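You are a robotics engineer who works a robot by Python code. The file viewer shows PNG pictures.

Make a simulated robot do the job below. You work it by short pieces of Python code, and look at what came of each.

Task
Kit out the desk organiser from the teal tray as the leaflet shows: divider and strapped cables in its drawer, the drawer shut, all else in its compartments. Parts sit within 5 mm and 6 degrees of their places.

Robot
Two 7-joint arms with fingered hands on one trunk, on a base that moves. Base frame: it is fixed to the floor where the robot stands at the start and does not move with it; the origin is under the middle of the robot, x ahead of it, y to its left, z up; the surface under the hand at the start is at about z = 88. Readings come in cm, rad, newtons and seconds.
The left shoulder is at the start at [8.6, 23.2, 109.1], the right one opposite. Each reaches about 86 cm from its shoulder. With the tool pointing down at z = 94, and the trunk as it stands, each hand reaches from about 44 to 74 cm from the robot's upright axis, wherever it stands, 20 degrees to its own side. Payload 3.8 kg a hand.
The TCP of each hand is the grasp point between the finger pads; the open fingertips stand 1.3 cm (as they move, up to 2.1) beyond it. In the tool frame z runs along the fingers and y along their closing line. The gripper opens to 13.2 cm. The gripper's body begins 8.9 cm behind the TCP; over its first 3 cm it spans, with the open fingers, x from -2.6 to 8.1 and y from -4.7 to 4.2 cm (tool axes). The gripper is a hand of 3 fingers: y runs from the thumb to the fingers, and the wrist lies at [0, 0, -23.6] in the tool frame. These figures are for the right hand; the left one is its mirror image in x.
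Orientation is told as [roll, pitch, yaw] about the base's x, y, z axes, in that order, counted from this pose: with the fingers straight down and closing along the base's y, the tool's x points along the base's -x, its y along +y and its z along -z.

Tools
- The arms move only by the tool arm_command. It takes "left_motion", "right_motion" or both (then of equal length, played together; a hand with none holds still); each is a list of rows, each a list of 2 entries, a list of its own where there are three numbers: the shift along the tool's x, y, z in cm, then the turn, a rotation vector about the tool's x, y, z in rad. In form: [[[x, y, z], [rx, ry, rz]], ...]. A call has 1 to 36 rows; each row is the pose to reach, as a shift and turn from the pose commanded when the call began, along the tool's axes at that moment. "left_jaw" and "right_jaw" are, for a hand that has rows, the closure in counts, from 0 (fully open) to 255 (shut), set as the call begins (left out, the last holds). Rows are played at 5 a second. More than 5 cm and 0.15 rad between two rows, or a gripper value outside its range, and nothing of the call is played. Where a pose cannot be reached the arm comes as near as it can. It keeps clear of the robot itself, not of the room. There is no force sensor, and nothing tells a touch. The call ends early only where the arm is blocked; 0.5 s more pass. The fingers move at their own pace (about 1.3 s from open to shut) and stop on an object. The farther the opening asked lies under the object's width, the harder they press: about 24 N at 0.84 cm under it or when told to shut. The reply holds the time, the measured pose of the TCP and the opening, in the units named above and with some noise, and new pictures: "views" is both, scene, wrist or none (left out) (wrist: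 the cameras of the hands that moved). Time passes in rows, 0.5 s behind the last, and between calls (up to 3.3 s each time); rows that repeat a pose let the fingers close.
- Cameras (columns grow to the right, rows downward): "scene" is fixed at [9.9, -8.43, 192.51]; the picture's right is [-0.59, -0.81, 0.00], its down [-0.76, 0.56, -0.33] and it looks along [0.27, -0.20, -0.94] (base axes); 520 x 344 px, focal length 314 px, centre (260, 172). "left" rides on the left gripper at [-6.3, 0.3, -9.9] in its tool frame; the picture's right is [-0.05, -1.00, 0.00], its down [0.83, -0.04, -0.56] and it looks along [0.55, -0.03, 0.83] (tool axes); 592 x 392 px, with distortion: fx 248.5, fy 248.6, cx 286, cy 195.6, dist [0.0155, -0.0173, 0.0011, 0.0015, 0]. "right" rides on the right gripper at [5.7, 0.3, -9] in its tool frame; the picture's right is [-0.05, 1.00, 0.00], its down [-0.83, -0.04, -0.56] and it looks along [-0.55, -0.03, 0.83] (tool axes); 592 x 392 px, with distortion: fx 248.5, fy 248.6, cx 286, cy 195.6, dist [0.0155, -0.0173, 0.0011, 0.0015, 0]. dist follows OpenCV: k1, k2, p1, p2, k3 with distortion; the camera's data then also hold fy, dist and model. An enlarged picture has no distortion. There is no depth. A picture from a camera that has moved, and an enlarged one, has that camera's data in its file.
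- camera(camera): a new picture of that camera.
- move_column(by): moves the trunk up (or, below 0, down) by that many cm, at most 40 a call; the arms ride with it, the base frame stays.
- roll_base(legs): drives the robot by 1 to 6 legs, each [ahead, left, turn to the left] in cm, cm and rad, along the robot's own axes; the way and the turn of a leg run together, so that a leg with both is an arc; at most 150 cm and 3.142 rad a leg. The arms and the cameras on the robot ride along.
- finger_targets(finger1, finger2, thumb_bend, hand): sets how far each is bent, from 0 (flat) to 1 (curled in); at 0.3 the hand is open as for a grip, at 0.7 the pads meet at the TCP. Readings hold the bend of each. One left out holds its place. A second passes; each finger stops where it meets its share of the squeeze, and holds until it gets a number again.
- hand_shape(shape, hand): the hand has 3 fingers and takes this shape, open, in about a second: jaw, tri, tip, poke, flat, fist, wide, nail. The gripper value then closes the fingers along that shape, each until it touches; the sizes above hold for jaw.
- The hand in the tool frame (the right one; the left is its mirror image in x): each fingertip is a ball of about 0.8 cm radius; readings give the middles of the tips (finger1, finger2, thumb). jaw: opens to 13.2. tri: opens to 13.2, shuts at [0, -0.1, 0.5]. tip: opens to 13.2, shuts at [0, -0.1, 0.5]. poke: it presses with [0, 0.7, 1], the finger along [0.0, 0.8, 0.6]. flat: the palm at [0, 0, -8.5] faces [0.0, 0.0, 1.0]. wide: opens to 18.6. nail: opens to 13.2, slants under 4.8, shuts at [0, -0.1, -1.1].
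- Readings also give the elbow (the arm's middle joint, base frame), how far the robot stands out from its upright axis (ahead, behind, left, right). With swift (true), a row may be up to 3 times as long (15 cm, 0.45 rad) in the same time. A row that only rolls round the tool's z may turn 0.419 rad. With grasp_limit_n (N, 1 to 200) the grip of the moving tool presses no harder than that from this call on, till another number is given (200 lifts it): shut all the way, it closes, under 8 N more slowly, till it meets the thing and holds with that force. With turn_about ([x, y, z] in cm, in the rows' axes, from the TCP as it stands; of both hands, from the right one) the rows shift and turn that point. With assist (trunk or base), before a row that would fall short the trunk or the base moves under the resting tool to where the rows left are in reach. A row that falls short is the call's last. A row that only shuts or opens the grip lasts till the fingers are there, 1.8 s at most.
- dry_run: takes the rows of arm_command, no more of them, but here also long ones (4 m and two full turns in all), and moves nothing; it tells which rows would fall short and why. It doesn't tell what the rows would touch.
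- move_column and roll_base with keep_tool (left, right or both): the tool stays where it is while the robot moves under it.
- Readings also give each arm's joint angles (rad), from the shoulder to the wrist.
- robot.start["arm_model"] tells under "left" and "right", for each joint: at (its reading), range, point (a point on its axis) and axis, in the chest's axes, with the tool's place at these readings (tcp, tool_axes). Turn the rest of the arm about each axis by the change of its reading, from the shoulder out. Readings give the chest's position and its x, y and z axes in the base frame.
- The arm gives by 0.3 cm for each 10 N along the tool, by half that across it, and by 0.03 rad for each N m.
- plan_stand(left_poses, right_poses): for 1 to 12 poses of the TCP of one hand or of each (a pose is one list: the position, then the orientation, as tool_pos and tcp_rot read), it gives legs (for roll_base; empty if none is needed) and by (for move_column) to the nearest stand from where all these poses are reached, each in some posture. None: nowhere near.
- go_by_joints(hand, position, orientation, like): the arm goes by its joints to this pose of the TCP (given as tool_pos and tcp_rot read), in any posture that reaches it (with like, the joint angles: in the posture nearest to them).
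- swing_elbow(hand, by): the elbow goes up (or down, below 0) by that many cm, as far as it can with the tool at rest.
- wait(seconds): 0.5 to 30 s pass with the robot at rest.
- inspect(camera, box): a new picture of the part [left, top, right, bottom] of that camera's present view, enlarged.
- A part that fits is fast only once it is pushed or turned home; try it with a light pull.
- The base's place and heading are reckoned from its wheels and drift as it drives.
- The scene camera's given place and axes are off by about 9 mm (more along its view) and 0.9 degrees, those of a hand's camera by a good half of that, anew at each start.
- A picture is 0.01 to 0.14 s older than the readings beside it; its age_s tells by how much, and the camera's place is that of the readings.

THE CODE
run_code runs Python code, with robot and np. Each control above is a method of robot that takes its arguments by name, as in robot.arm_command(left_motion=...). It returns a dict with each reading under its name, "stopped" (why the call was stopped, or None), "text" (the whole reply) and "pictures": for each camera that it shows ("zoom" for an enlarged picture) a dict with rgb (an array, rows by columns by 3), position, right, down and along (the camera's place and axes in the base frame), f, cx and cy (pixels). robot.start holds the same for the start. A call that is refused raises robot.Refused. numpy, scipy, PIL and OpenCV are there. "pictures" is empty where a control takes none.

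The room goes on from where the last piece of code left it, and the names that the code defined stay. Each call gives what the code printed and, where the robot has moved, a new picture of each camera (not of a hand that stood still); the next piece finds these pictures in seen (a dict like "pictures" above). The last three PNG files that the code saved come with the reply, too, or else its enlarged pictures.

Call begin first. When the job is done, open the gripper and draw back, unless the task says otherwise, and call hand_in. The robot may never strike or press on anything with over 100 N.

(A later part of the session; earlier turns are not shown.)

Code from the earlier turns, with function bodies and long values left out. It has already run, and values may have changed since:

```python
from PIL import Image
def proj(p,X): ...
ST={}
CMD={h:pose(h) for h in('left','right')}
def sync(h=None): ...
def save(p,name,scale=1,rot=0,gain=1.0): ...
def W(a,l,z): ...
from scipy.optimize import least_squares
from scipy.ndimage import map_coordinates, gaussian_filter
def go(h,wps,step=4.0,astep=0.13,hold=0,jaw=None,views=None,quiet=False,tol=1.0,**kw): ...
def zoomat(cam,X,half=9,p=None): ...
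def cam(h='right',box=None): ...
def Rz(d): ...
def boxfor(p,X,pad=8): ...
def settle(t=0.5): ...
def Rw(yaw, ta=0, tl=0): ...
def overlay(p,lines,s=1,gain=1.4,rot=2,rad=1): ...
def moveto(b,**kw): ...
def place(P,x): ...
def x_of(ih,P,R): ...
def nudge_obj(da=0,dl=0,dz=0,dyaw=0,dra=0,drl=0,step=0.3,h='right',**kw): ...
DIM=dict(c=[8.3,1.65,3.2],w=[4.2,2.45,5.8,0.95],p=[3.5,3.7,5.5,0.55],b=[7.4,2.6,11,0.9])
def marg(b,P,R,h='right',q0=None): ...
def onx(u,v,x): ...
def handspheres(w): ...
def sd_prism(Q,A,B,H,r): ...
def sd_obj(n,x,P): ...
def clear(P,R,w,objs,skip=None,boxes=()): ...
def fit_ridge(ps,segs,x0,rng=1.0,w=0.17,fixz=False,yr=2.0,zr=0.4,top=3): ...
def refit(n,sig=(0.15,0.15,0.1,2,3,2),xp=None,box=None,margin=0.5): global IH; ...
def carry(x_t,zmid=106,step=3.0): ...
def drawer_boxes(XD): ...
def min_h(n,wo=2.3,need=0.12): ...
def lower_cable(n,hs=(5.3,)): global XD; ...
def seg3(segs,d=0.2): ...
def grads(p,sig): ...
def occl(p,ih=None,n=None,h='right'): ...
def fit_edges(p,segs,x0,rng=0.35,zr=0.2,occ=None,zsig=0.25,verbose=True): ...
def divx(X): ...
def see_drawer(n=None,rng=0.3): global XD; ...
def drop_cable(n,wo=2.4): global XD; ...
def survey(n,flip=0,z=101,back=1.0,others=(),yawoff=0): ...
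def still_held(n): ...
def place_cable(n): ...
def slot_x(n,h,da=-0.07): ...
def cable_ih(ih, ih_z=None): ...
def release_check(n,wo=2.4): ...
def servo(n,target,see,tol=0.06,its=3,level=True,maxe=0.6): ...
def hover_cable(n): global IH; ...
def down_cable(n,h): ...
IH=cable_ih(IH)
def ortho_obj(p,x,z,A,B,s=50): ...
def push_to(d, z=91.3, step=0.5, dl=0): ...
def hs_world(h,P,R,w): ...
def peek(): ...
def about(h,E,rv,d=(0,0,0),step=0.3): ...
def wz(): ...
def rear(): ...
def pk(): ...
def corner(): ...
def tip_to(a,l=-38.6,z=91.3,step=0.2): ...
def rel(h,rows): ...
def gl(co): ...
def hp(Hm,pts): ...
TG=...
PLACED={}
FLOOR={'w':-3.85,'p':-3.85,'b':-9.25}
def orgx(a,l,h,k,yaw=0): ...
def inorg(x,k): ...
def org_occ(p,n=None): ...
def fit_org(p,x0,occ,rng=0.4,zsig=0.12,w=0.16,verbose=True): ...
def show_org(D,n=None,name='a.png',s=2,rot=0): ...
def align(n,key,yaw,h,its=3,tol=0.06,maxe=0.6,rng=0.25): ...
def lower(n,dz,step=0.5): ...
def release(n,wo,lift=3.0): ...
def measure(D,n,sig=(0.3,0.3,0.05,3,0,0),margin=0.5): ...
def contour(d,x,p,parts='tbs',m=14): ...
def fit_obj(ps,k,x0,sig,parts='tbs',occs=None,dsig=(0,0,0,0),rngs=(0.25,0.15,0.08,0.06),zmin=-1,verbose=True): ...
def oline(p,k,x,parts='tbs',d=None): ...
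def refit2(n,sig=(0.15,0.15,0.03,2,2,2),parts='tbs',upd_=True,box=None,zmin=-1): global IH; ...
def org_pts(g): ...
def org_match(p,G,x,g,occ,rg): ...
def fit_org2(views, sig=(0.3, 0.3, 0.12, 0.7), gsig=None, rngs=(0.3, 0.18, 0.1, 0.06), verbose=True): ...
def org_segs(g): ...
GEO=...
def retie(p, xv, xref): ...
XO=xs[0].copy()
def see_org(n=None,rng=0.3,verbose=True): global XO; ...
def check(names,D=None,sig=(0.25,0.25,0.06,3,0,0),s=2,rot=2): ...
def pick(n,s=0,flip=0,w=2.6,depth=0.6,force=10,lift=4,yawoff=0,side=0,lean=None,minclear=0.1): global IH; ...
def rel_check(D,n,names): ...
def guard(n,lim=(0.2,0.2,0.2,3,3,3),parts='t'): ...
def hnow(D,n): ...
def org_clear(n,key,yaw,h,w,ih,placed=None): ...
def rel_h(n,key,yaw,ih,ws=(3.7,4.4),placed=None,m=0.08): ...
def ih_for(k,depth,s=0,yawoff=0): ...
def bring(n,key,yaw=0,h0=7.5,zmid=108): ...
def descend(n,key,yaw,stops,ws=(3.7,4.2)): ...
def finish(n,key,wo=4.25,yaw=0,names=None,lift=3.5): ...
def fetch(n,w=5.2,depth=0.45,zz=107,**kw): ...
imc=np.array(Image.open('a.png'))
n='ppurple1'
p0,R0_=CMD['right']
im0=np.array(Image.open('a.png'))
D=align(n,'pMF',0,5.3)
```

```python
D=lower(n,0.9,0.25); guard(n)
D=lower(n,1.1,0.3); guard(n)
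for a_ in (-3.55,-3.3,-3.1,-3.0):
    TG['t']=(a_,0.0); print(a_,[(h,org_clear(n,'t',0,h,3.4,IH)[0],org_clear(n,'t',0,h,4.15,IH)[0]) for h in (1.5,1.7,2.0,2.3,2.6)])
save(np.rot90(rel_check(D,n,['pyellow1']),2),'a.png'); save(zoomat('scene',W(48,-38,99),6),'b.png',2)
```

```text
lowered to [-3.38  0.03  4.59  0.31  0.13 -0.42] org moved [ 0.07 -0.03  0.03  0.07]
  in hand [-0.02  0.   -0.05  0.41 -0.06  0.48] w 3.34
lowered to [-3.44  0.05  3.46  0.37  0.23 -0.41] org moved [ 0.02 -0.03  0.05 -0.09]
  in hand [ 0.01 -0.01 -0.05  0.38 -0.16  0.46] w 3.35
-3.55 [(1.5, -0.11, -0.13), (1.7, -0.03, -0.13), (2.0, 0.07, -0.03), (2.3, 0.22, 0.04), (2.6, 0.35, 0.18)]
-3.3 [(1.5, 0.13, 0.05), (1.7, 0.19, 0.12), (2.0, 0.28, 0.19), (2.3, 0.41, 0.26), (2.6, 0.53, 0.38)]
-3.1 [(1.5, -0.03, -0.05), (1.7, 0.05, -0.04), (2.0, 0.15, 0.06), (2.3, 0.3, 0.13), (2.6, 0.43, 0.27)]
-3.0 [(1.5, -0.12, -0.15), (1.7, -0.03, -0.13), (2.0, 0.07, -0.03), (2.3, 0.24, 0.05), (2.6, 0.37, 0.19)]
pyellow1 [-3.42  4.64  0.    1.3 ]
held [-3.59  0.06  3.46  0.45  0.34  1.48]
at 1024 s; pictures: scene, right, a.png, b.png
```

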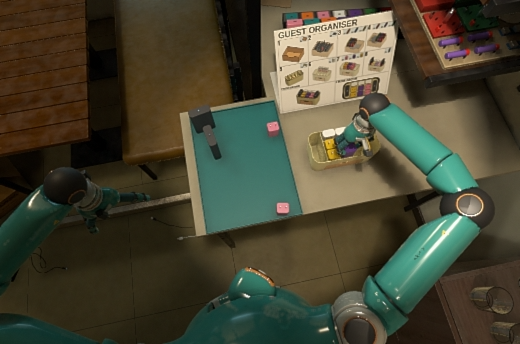

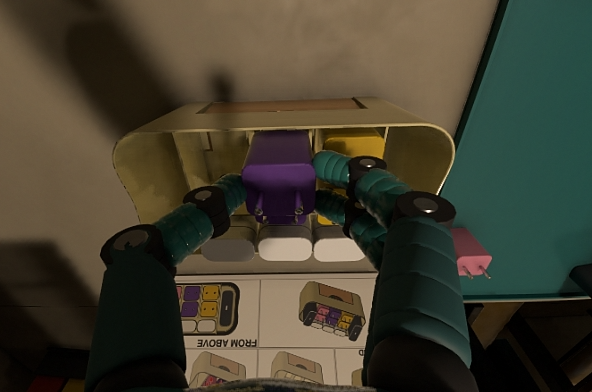

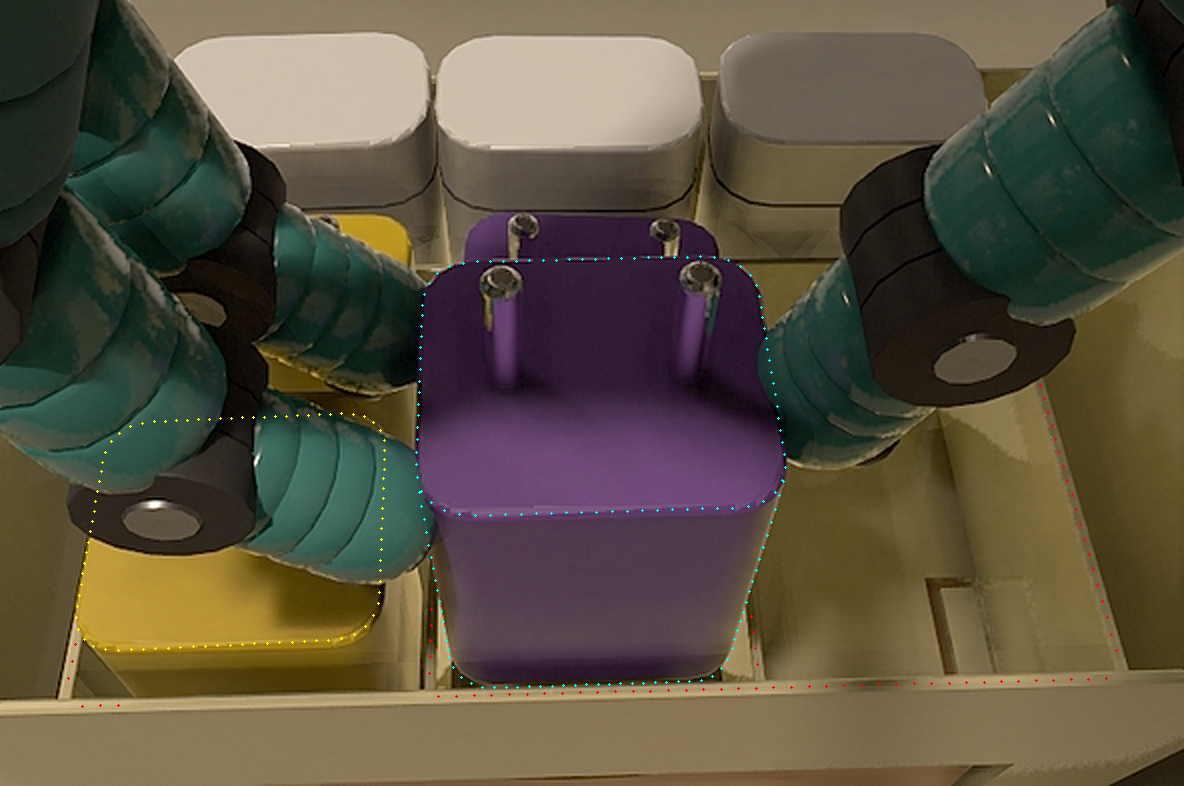

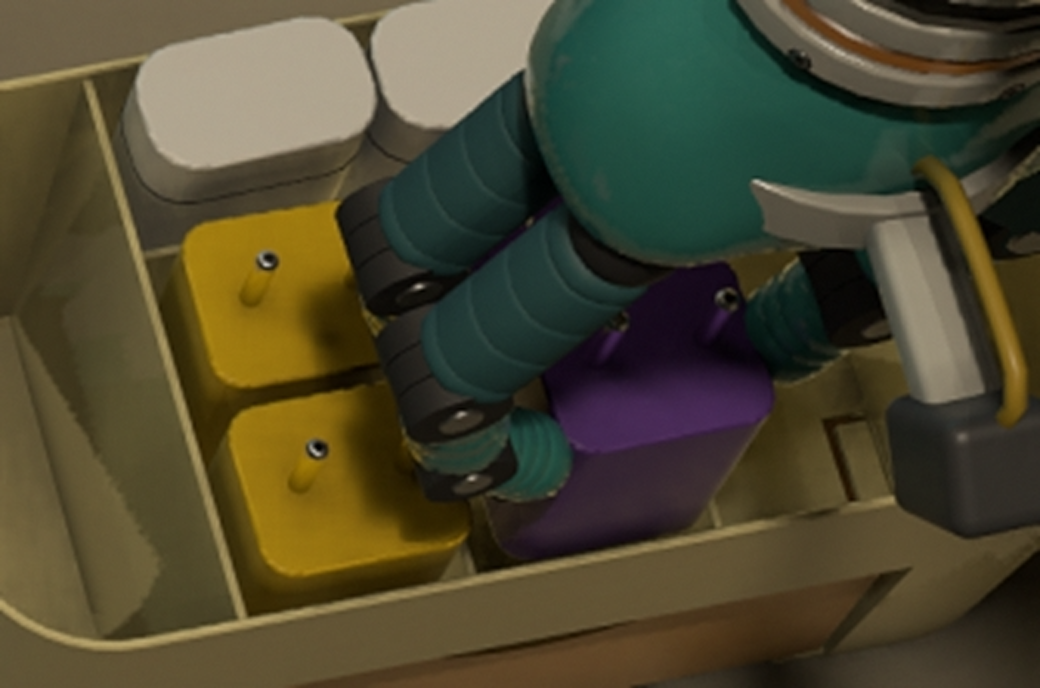

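```python
nudge_obj(0,-0.04,0); D=lower(n,1.15,0.3); guard(n)
def backone(D,m_):
    v=PLACED[m_]; x=fit_obj(D,'p',orgx(v[0]+0.1,v[1],0,'p',v[2]*0.5),(0.2,0.15,0.02,2.5,0,0),parts='t',occs=[occl(D,IH,n)],verbose=False); print(m_,inorg(x,'p')[:4]); return x
xo=inorg(x_of(IH,D['tp'],D['tR']),'p')
nudge_obj(-3.02-xo[0],0,0,dyaw=-xo[3],step=0.1); settle(); D=see_org(n,0.25,False); print(inorg(x_of(IH,D['tp'],D['tR']),'p')); guard(n); backone(D,'ppurple2')
TG['pMF']=(-3.3,0.0)
xo=inorg(x_of(IH,D['tp'],D['tR']),'p'); nudge_obj(-3.3-xo[0],0,0,step=0.15)
D=align(n,'pMF',0,2.2,its=2,maxe=0.35); x=backone(D,'ppurple2')
save(overlay(D,[(oline(D,'p',x,'t'),(255,255,0))],2,1.4,2),'a.png')
```

```text
lowered to [-3.59  0.05  2.17  0.39  0.18 -0.4 ] org moved [ 0.05 -0.   -0.04 -0.04]
  in hand [ 0.01  0.02  0.02  0.33  0.1  -0.02] w 3.35
[-3.    0.06  2.25 -0.16  0.17 -0.41]
  in hand [ 0.01  0.01 -0.05  0.22  0.01  0.47] w 3.35
ppurple2 [ 0.25 -0.16  0.   -1.16]
h 2.2 it 1 at [-3.33  0.01  2.19 -0.2  -0.09 -0.02] XO [ 49.23 -39.08  97.79  -0.89]
ppurple2 [ 0.24 -0.17  0.   -0.51]
at 1031 s; pictures: scene, right, a.png
```

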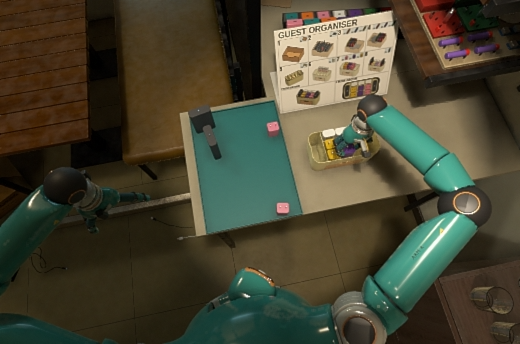

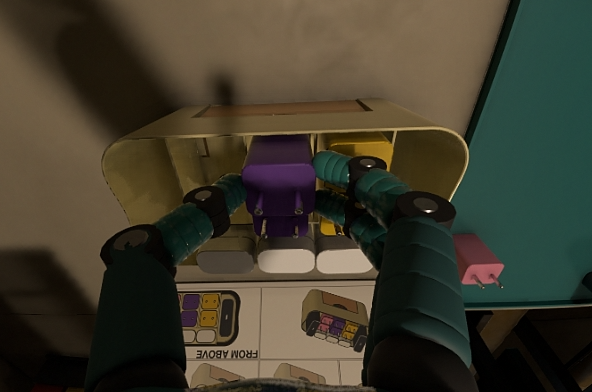

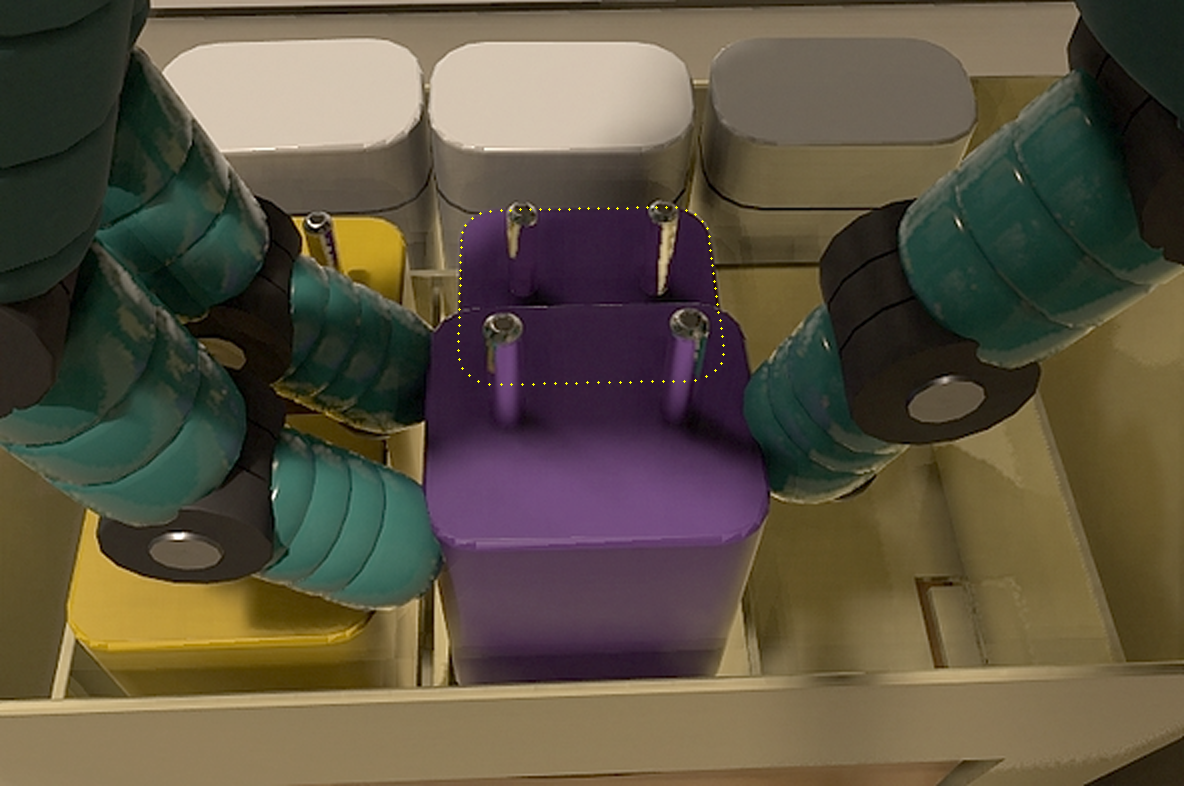

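```python
PLACED['ppurple2']=(0.24,-0.15,-0.7)
nudge_obj(0.03,0,0); D=lower(n,0.65,0.15); guard(n)
D=finish(n,'pMF',wo=4.15,names=['pyellow2','pyellow1','ppurple2',n])
```

```text
lowered to [-3.33 -0.    1.58 -0.14 -0.03 -0.07] org moved [-0.11  0.08  0.01 -0.08]
  in hand [ 0.02  0.01 -0.05  0.15 -0.05  0.42] w 3.35
pyellow2 stands at [ 0.17  4.5   0.04 -1.11]
pyellow1 stands at [-3.44  4.64  0.01  0.54]
ppurple2 stands at [ 0.25 -0.16 -0.02 -0.29]
ppurple1 stands at [-3.37 -0.19 -0.02 -4.08]
at 1038 s; pictures: scene, right, a.png
```

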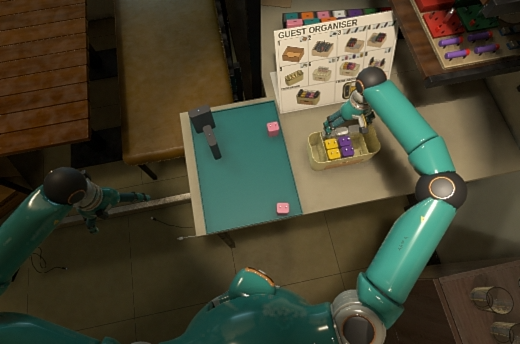

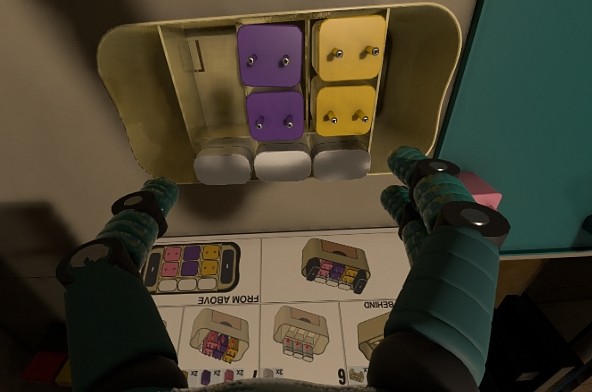

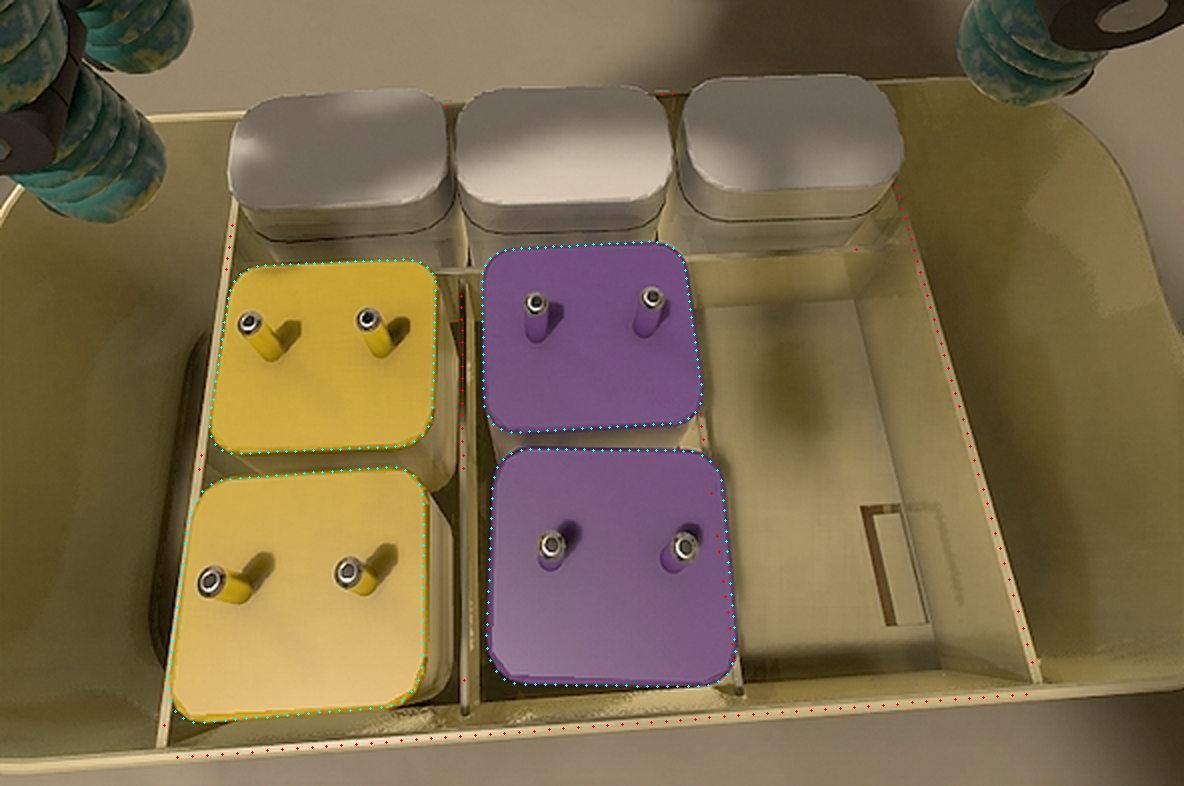

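```python
n='ppink2'
p0,R0_=CMD['right']; go('right',[(np.r_[p0[:2],107],R0_,2.0),(W(38,-18,107),Rw(-5),4.0)],quiet=True)
a=survey(n,z=103,back=0.0)
x3=fetch(n,zz=103,depth=0.38); im0=np.array(Image.open('a.png'))
TG['pRB']=(0.30,-4.50)
D=bring(n,'pRB')
for a_ in (0.15,0.25,0.35):
    TG['t']=(a_,-4.5); print(a_,[(h,org_clear(n,'t',1.5,h,3.4,IH)[0],org_clear(n,'t',1.5,h,4.15,IH)[0]) for h in (1.5,1.7,2.0)])
D=align(n,'pRB',1.5,6.0)
D=lower(n,1.6,0.4); guard(n); D=align(n,'pRB',1.5,4.4,its=2,maxe=0.35)
D=lower(n,1.1,0.3); guard(n); D=align(n,'pRB',1.5,3.3,its=2,maxe=0.35)
D=lower(n,1.0,0.3); guard(n)
save(im0,'c.png'); show_org(D,n,rot=2)
```

```text
fit [ 33.09 -14.65  88.48 -12.13   0.     0.  ] inl 0.64 n 590
clear (23.43, 'bblack2') obj [ 33.08 -14.6   88.54 -12.58   0.     0.  ] inl 0.96 n 144
before grip [-0.06 -0.07  4.84] depth 0.48
w 3.47 [[1.2, 2.53, 0.53], [-1.16, 2.46, 0.47], [-0.01, -2.44, 0.39]]
obj [ 33.04 -14.7   91.46 -13.63   0.09   1.43] inl 0.94 n 142
moved in hand [-0.03 -0.   -0.06 -0.95  0.13  1.51] IH [-0.03 -0.08  4.9 ] depth 0.42
org2 [array([ 49.12, -39.09,  97.84,  -0.63])]  inl 1.00 n 74
in hand [ 0.05  0.01  0.07 -0.3   0.15 -1.55] w 3.43
IH [-0.08 -0.07  4.84]
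0.15 [(1.5, -0.23, -0.22), (1.7, -0.16, -0.22), (2.0, -0.09, -0.15)]
0.25 [(1.5, -0.14, -0.12), (1.7, -0.07, -0.12), (2.0, -0.01, -0.06)]
0.35 [(1.5, -0.04, -0.02), (1.7, 0.02, -0.02), (2.0, 0.08, 0.04)]
h 6.0 it 2 at [ 0.26 -4.43  5.98  1.7   0.03  0.08] XO [ 49.11 -39.07  97.93  -0.69]
lowered to [ 0.25 -4.44  4.47  1.74  0.05  0.04] org moved [ 0.05 -0.06 -0.07 -0.02]
  in hand [ 0.05  0.   -0.02  0.29  0.16 -0.34] w 3.43
h 4.4 it 1 at [ 0.25 -4.44  4.33  1.72  0.04  0.05] XO [ 49.19 -39.11  97.9   -0.64]
lowered to [ 0.33 -4.47  3.29  1.72  0.07  0.04] org moved [ 0.   -0.02  0.01 -0.03]
  in hand [ 0.02 -0.01  0.   -0.11 -0.13 -0.28] w 3.43
h 3.3 it 0 at [ 0.32 -4.47  3.29  1.71  0.07  0.04] XO [ 49.19 -39.12  97.91  -0.67]
lowered to [ 0.32 -4.41  2.3   1.74  0.02  0.09] org moved [-0.09  0.04  0.02 -0.07]
  in hand [ 0.03  0.   -0.02 -0.05  0.07 -0.14] w 3.43
at 1071 s; pictures: scene, right, s.png, c.png, a.png
```

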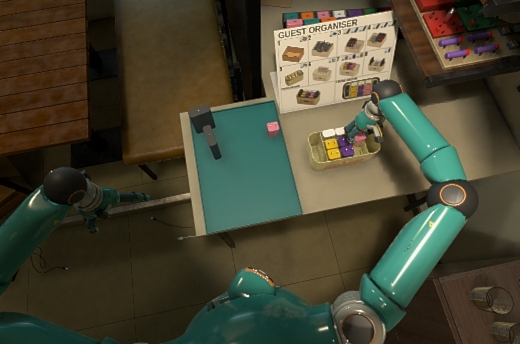

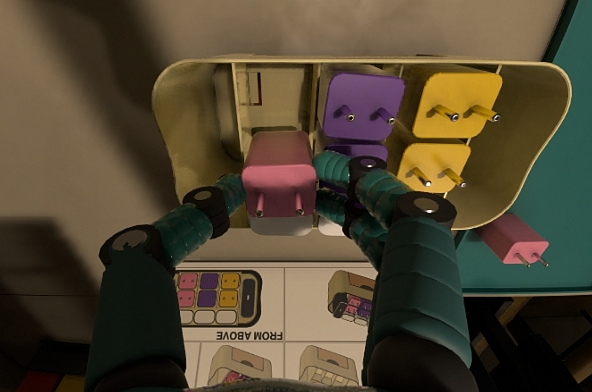

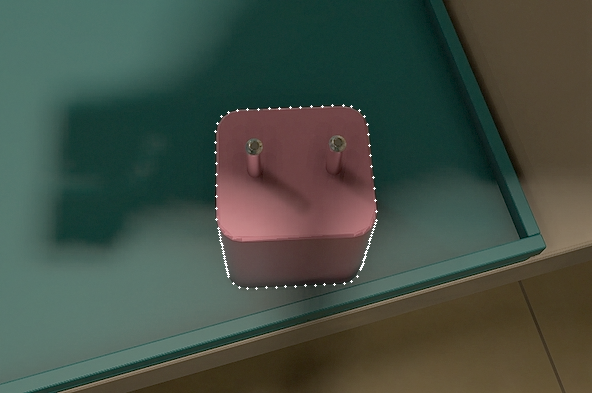

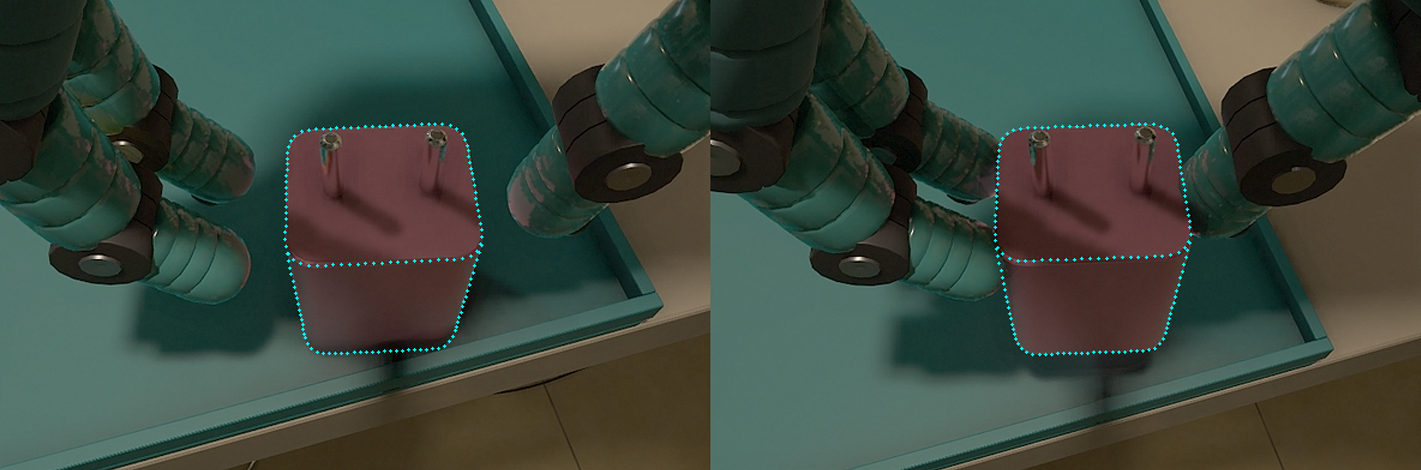

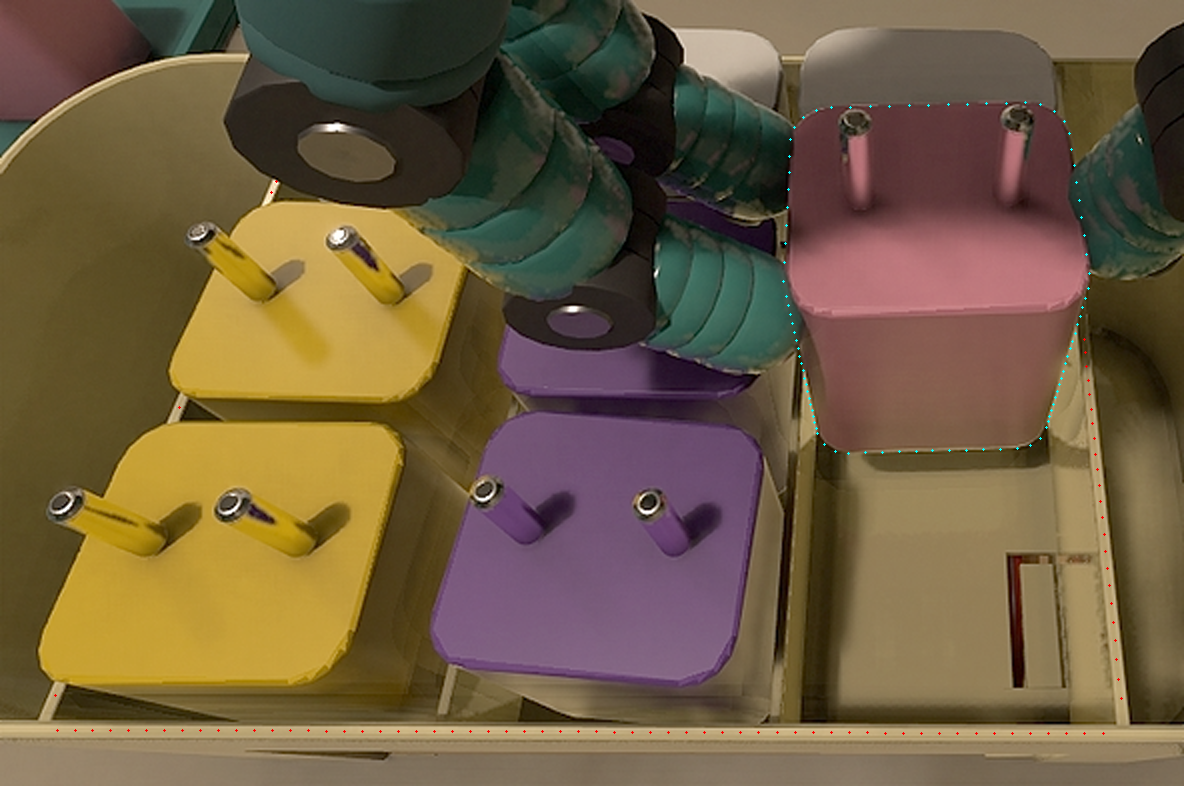

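```python
nudge_obj(0.03,-0.07,0,dyaw=-0.5); D=lower(n,0.62,0.15); guard(n)
D=finish(n,'pRB',wo=4.15,names=['ppurple2','ppurple1',n,'wwhite1'])
```

```text
lowered to [ 0.39 -4.57  1.67  1.23  0.11  0.02] org moved [ 0.04 -0.07 -0.03  0.06]
  in hand [ 0.02  0.01 -0.03 -0.05  0.11  0.03] w 3.43
ppurple2 stands at [ 0.23 -0.13 -0.02  0.03]
ppurple1 stands at [-3.38 -0.23 -0.01 -4.29]
ppink2 stands at [ 0.13 -4.73 -0.04 -3.54]
wwhite1 stands at [  3.68  -4.4   -0.04 -91.13]
at 1077 s; pictures: scene, right, a.png
```

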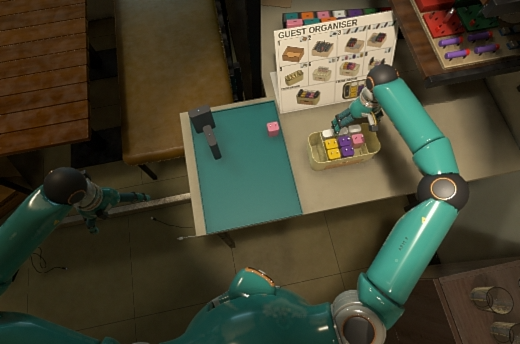

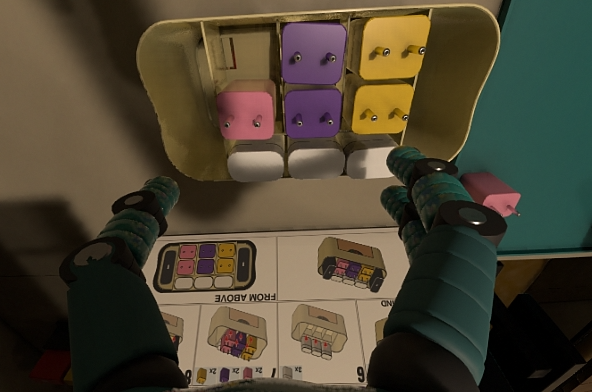

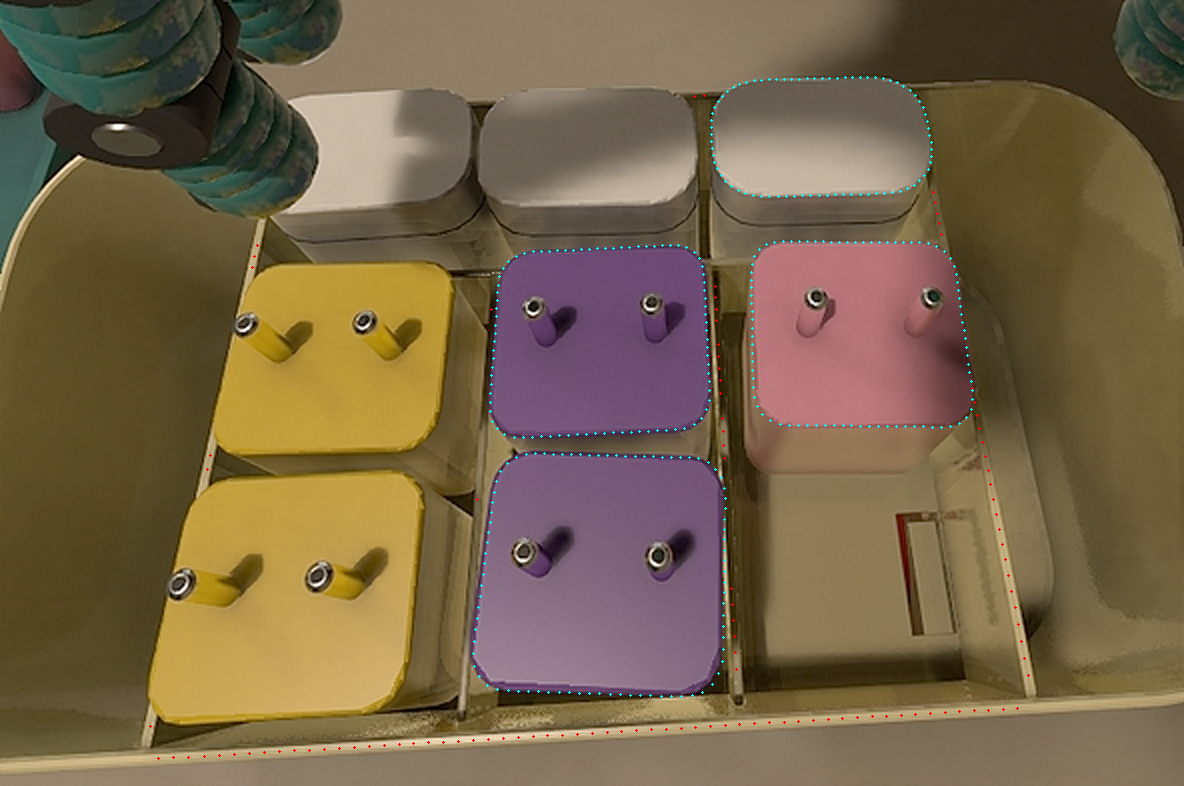

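```python
ZO=97.77
def see_org(n=None,rng=0.3,verbose=True):
    global XO
    p=cam(); X=place(org_pts(GEO)[0],XO); uv=proj(p,X); ok=(uv[:,0]>0)&(uv[:,0]<592)&(uv[:,1]>0)&(uv[:,1]<392)
    D=cam('right',boxfor(p,X[ok],14)); rg=(0.3,0.18,0.1,0.06) if rng<=0.35 else (rng,0.3,0.18,0.1,0.06)
    x0=XO.copy(); x0[2]=ZO
    XO=fit_org2([(D,org_occ(D,n),x0)],sig=(0.3,0.3,0.04,0.7),rngs=rg,verbose=verbose)[0][0]; return D
n='ppink1'
x3=fetch(n,zz=107,depth=0.38); im0=np.array(Image.open('a.png'))
TG['pRF']=(-3.48,-4.54)
D=bring(n,'pRF')
D=align(n,'pRF',0,5.4)
refit2(n,sig=(0.1,0.1,0.05,1,1,1))
D=align(n,'pRF',0,5.3,its=2)
D=lower(n,0.9,0.25); guard(n)
D=lower(n,1.05,0.3); guard(n)
save(im0,'c.png'); save(np.rot90(rel_check(D,n,['ppurple1']),2),'a.png')
```

```text
NOTE ['right hand out of reach, approached as far as the arm can: row 10 (row 10: the arm is stretched; short by 1.8 cm and 0.0 rad)']
STOPPED None [-0.81 -1.54  0.09] [ 0.16 -0.07 -0.26]
right T [ 61.7  -19.67 107.09] rpyT [ 0.17  0.   -0.04] w 5.23 q [1.922, 0.456, -1.752, 0.157, 2.053, -1.714, -1.468] elb [ 32.13 -19.86 125.11]
Traceback (most recent call last):
  File "code186", line 9, in <module>
    x3=fetch(n,zz=107,depth=0.38); im0=np.array(Image.open('a.png'))
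  File "code176", line 4, in fetch
    go('right',[(np.r_[p0[:2],max(p0[2],zz)],R0_,2.0),(W(x[0],x[1],zz),Rw(x[3]),3.5)],jaw=j4w(w),quiet=True)
    ~~^^^^^^^^^^^^^^^^^^^^^^^^^^^^^^^^^^^^^^^^^^^^^^^^^^^^^^^^^^^^^^^^^^^^^^^^^^^^^^^^^^^^^^^^^^^^^^^^^^^^^^
RuntimeError: move not finished
at 1079 s; pictures: scene, right
```

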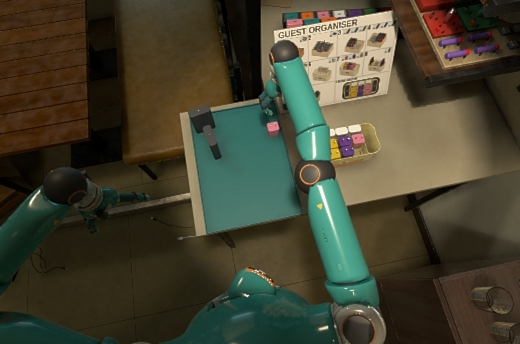

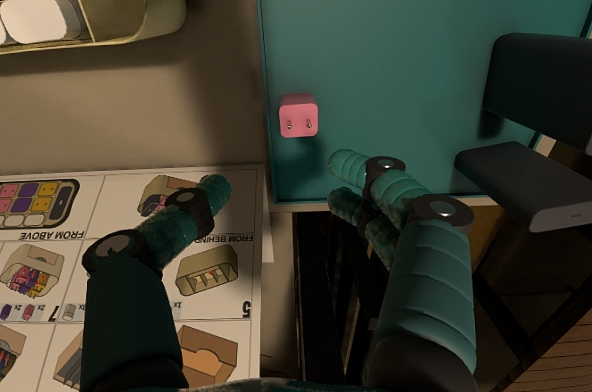

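```python
sync('right'); go('right',[(W(50,-20,108),Rw(0),3.0)],quiet=True)
print({k:v for k,v in ST.items() if 'out' in k or 'ahead' in k or 'extent' in k or 'stand' in k})
for bb in ((5.5,4,0),(5.5,8,0),(7,6,0)):
    print(bb,[[round(float(marg(bb,W(a_,l_,z_),Rw(y))[0]),2) for z_ in (100,104,111)] for a_,l_,y in ((69.9,6,-80),(60.2,3.6,10),(62.5,-18,0),(49,-47.6,0),(49,-30.4,0))])
```

```text
{'stands out': [57.7, 28.0, 55.7, 46.9], "right joints allow a turn about the tool's z of": [4.189, -2.094], "left joints allow a turn about the tool's z of": [2.618, -3.316], 'right hand out of reach, approached as far as the arm can': 'row 10 (row 10: the arm is stretched; short by 1.8 cm and 0.0 rad)', 'left hand out of reach, approached as far as the arm can': 'row 1 (row 1: the arm is stretched; short by 0.7 cm and 0.087 rad)'}
(5.5, 4, 0) [[-1.0, -1.0, -1.0], [0.39, 0.34, 0.23], [0.4, 0.34, 0.23], [0.49, 0.4, 0.22], [0.49, 0.41, 0.26]]
(5.5, 8, 0) [[-1.0, -1.0, -1.0], [0.4, 0.35, 0.24], [0.4, 0.34, 0.22], [0.48, 0.39, 0.21], [0.49, 0.41, 0.25]]
(7, 6, 0) [[-1.0, -1.0, -1.0], [0.41, 0.36, 0.25], [0.41, 0.35, 0.24], [0.51, 0.41, 0.22], [0.5, 0.41, 0.26]]
at 1082 s; pictures: scene, right
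```

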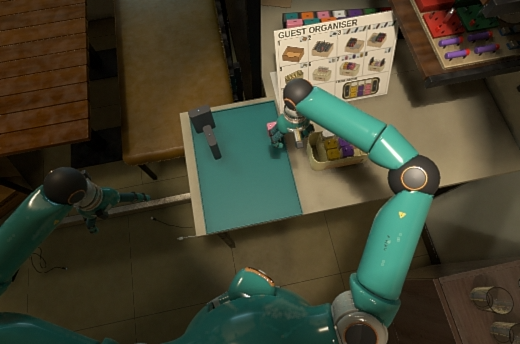

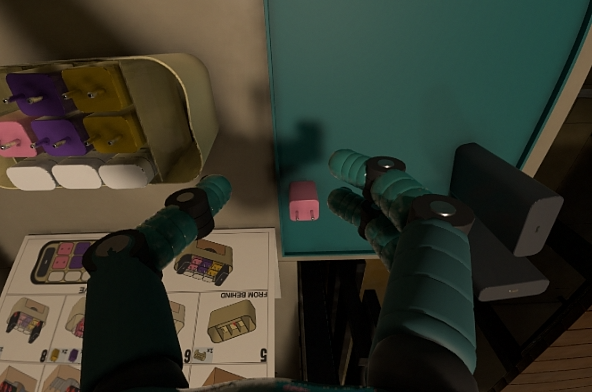

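```python
moveto((5.5,4,0))
n='ppink1'
a=survey(n,z=103,back=1.0)
x3=fetch(n,zz=103,depth=0.38); im0=np.array(Image.open('a.png'))
TG['pRF']=(-3.48,-4.54)
D=bring(n,'pRF')
D=align(n,'pRF',0,5.4)
refit2(n,sig=(0.1,0.1,0.05,1,1,1))
D=align(n,'pRF',0,5.3,its=2)
save(im0,'c.png'); save(np.rot90(rel_check(D,n,['ppurple1']),2),'a.png')
```

```text
base [5.81 4.18 0.31] None
fit [ 62.5  -18.09  88.48   0.81   0.     0.  ] inl 0.89 n 595
clear (14.09, 'bblack2') obj [ 62.52 -18.12  88.6    1.15   0.     0.  ] inl 0.95 n 144
before grip [ 0.06 -0.12  4.81] depth 0.51
now [ 0.06 -0.11  5.03]
w 3.42 [[1.22, 2.41, 0.41], [-1.16, 2.49, 0.51], [0.05, -2.55, 0.41]]
obj [ 62.6  -18.22  91.45   1.54   0.13  -0.42] inl 0.92 n 142
moved in hand [ 0.03  0.04  0.03  0.76  0.18 -0.4 ] IH [ 0.02 -0.08  5.  ] depth 0.32
org2 [array([ 49.38, -39.08,  97.78,  -0.92])]  inl 0.96 n 28
in hand [ 0.01 -0.01  0.01 -0.48 -0.07 -0.56] w 3.42
IH [ 0.02 -0.09  4.99]
h 5.4 it 2 at [-3.5  -4.51  5.4  -0.08  0.01  0.15] XO [ 49.3  -39.02  97.78  -0.87]
in hand [-0.02  0.01 -0.01  0.31  0.35  0.33] w 3.42
h 5.3 it 0 at [-3.52 -4.49  5.39  0.26  0.36  0.48] XO [ 49.31 -39.03  97.78  -0.91]
ppurple1 [-3.33 -0.12  0.01 -2.87]
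held [-3.51 -4.48  5.38  0.35  0.54  0.48]
at 1110 s; pictures: scene, right, left, s.png, c.png, a.png
```

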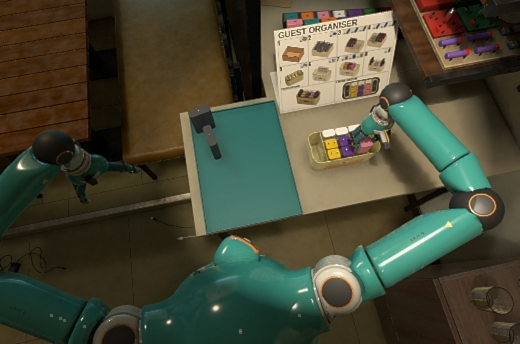

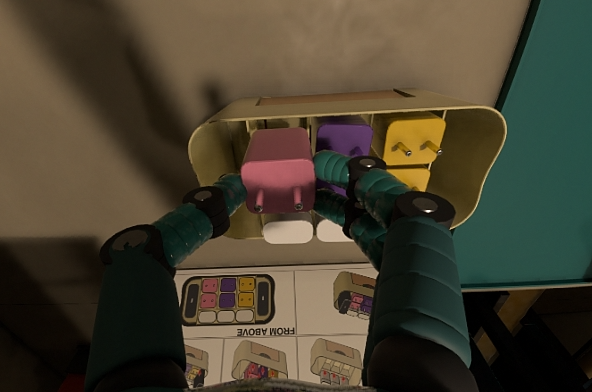

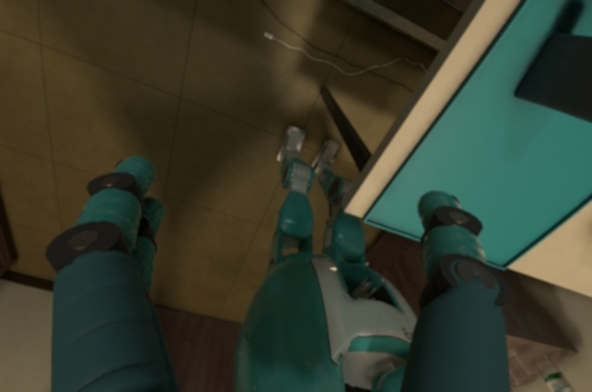

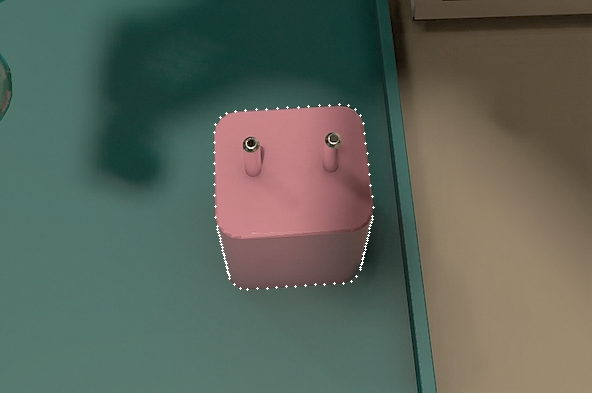

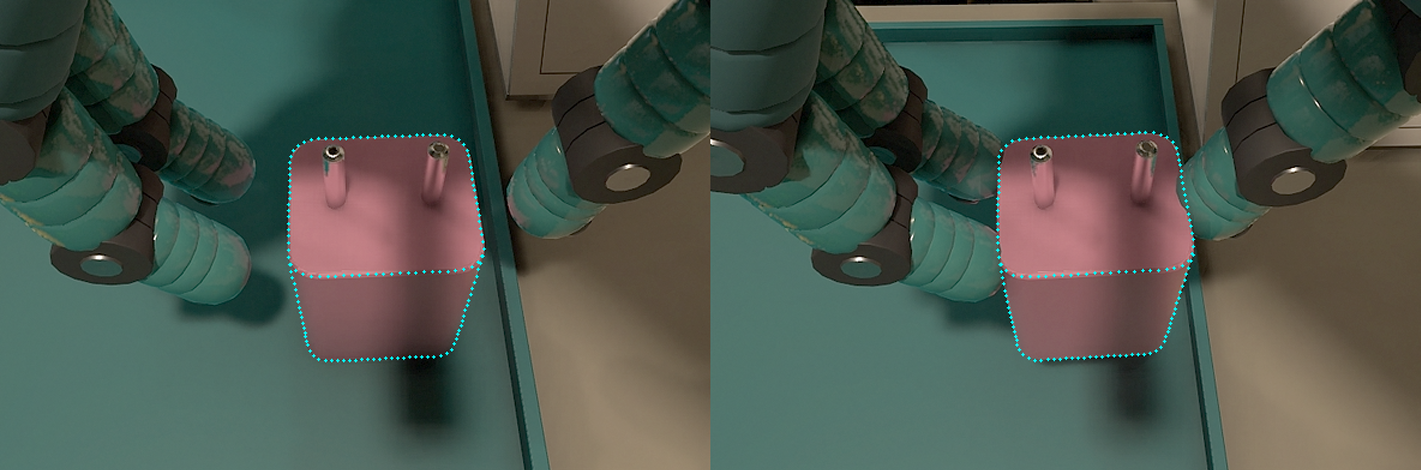

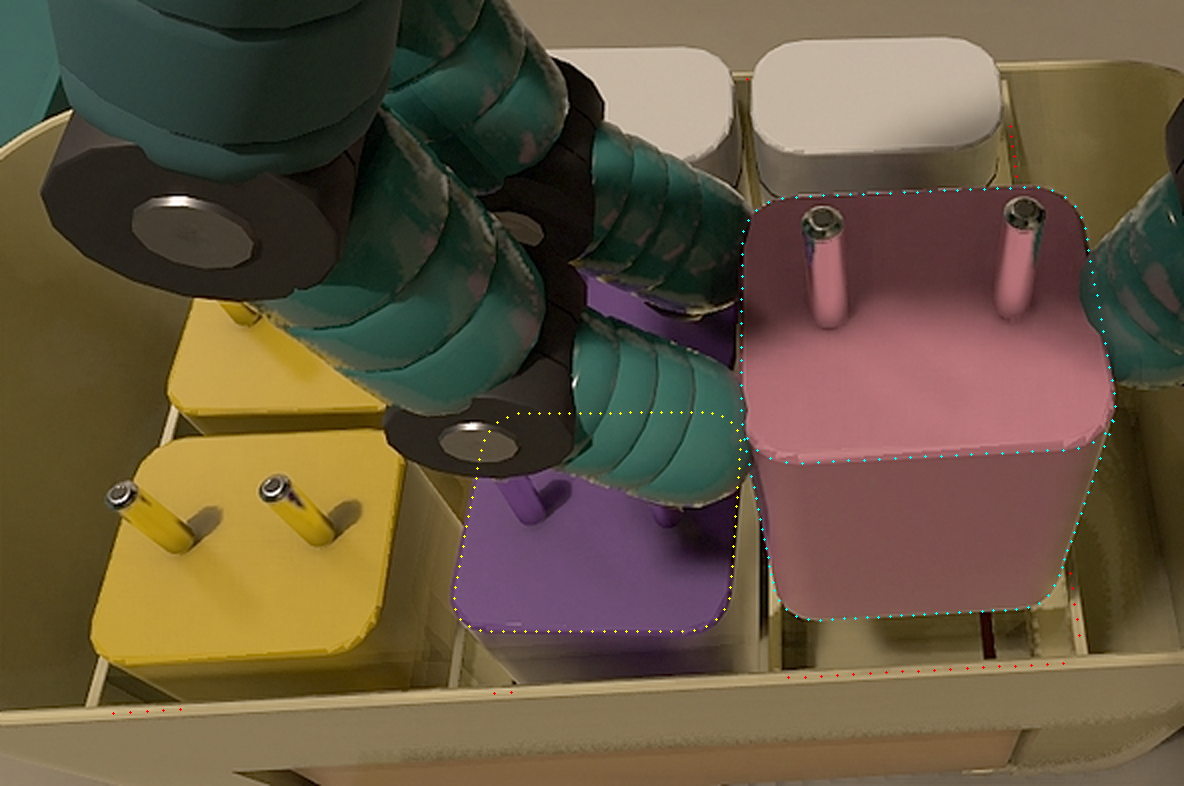

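```python
def edge_match(p,G,X,Xt,occ,rg,pc):
    uv=proj(p,X); t=proj(p,Xt)-uv; t/=np.linalg.norm(t,axis=1)[:,None]+1e-9; nn=np.c_[-t[:,1],t[:,0]]; H,Wd=p['rgb'].shape[:2]
    ok=(uv[:,0]>6)&(uv[:,0]<Wd-6)&(uv[:,1]>6)&(uv[:,1]<H-6)&(((X-p['position'])@p['along'])>2)
    if occ is not None: iu=np.clip(uv.astype(int),0,[Wd-1,H-1]); ok&=occ[iu[:,1],iu[:,0]]==0
    idx=np.nonzero(ok)[0]; uv,nn=uv[ok],nn[ok]; ss=np.linspace(-rg*pc,rg*pc,41); q=uv[:,None]+nn[:,None]*ss[None,:,None]
    a_,b_,c_=[map_coordinates(g,[q[...,1],q[...,0]],order=1,mode='nearest') for g in G]; nx,ny=nn[:,:1],nn[:,1:]
    en=np.sqrt(np.maximum(a_*nx*nx+2*b_*nx*ny+c_*ny*ny,0))-0.7*np.sqrt(np.maximum(a_*ny*ny-2*b_*nx*ny+c_*nx*nx,0))
    j=np.argmax(en*np.exp(-0.5*(ss/(rg*pc))**2),1); e=en[np.arange(len(j)),j]; good=(e>0.015)&(j>0)&(j<40)
    return idx[good],q[np.arange(len(j)),j][good],nn[good],np.full(good.sum(),pc),np.sqrt(np.tanh(e[good]/0.06))
REFS=['pyellow1','pyellow2','wwhite1','wwhite2','wwhite3']
def fit_scene(p,x0,n,rngs=(0.3,0.18,0.1,0.06),verbose=True):
    oc1=org_occ(p,n); oc2=occl(p,IH if n else None,n); P1=org_pts(GEO)[0]; Q=[];Qt=[]
    for m_ in REFS:
        v=PLACED[m_]; k=m_[0]; P,Tn=contour(DIM[k],orgx(v[0],v[1],0,k,v[2]),p,'t'); P,Tn=P[::2],Tn[::2]; o=np.array([v[0],v[1],FLOOR[k]]); Q.append(P@Rz(v[2]).T+o); Qt.append((P+Tn*0.05)@Rz(v[2]).T+o)
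    Q,Qt=np.vstack(Q),np.vstack(Qt); pc=p['f']/((W(*x0[:3])-p['position'])@p['along']); G=grads(p,max(0.75,0.022*pc)); sig=np.array([0.3,0.3,0.05,0.7]); d=np.zeros(4)
    for rg in rngs:
        x=x0+d*sig; M_=[(P1,org_match(p,G,x,GEO,oc1,rg)),(Q,edge_match(p,G,place(Q,x),place(Qt,x),oc2,rg,pc))]; wt=np.concatenate([m_[4] for _,m_ in M_])
        def raw(d): return np.concatenate([((proj(p,place(P[m_[0]],x0+d*sig))-m_[1])*m_[2]).sum(1)/m_[3] for P,m_ in M_])
        def res(d): e=raw(d)/max(0.025,rg*0.3); return np.r_[np.sign(e)*np.sqrt(np.log1p(e*e))*wt*0.6,d]
        d=least_squares(res,d,max_nfev=25).x
    p['vis']=np.vstack([P[m_[0]] for P,m_ in M_]); e=raw(d)
    if verbose: print('scene',x0+d*sig,'inl %.2f n %d'%((np.abs(e)<0.04).mean(),len(e)))
    return x0+d*sig
def see_org(n=None,rng=0.3,verbose=True):
    global XO
    p=cam(); X=place(org_pts(GEO)[0],XO); uv=proj(p,X); ok=(uv[:,0]>0)&(uv[:,0]<592)&(uv[:,1]>0)&(uv[:,1]<392)
    D=cam('right',boxfor(p,X[ok],14)); rg=(0.3,0.18,0.1,0.06) if rng<=0.35 else (rng,0.3,0.18,0.1,0.06)
    x0=XO.copy(); x0[2]=ZO; XO=fit_scene(D,x0,n,rg,verbose); return D
PLACED['pyellow1']=(-3.44,4.61,0.6); PLACED['pyellow2']=(0.17,4.48,-0.7); PLACED['wwhite1']=(3.69,-4.40,-91.2); PLACED['wwhite2']=(3.79,4.39,91.1); PLACED['wwhite3']=(3.68,0.09,-91.2)
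D=see_org(n); rel_check(D,n,['ppurple1'])
D=align(n,'pRF',0,5.2,its=2)
D=lower(n,0.85,0.25); guard(n)
D=lower(n,1.05,0.3); guard(n)
save(np.rot90(rel_check(D,n,['ppurple1']),2),'a.png')
```

```text
scene [ 49.31 -38.94  97.81  -1.05] inl 0.91 n 135
ppurple1 [-3.32 -0.21  0.01 -2.86]
held [-3.5  -4.58  5.35  0.4   0.65  0.48]
h 5.2 it 0 at [-3.49 -4.58  5.35  0.41  0.36  0.48] XO [ 49.3  -38.95  97.81  -1.06]
lowered to [-3.48 -4.6   4.5   0.44  0.37  0.55] org moved [ 0.01 -0.11 -0.03  0.1 ]
  in hand [ 0.02 -0.   -0.02  0.1   0.07 -0.11] w 3.42
lowered to [-3.56 -4.56  3.44  0.42  0.34  0.44] org moved [ 0.01 -0.   -0.01 -0.07]
  in hand [ 0.03  0.   -0.01  0.16  0.07 -0.29] w 3.42
ppurple1 [-3.33 -0.16  0.   -3.47]
held [-3.6  -4.53  3.44  0.31  0.51  0.84]
at 1114 s; pictures: scene, right, a.png
```

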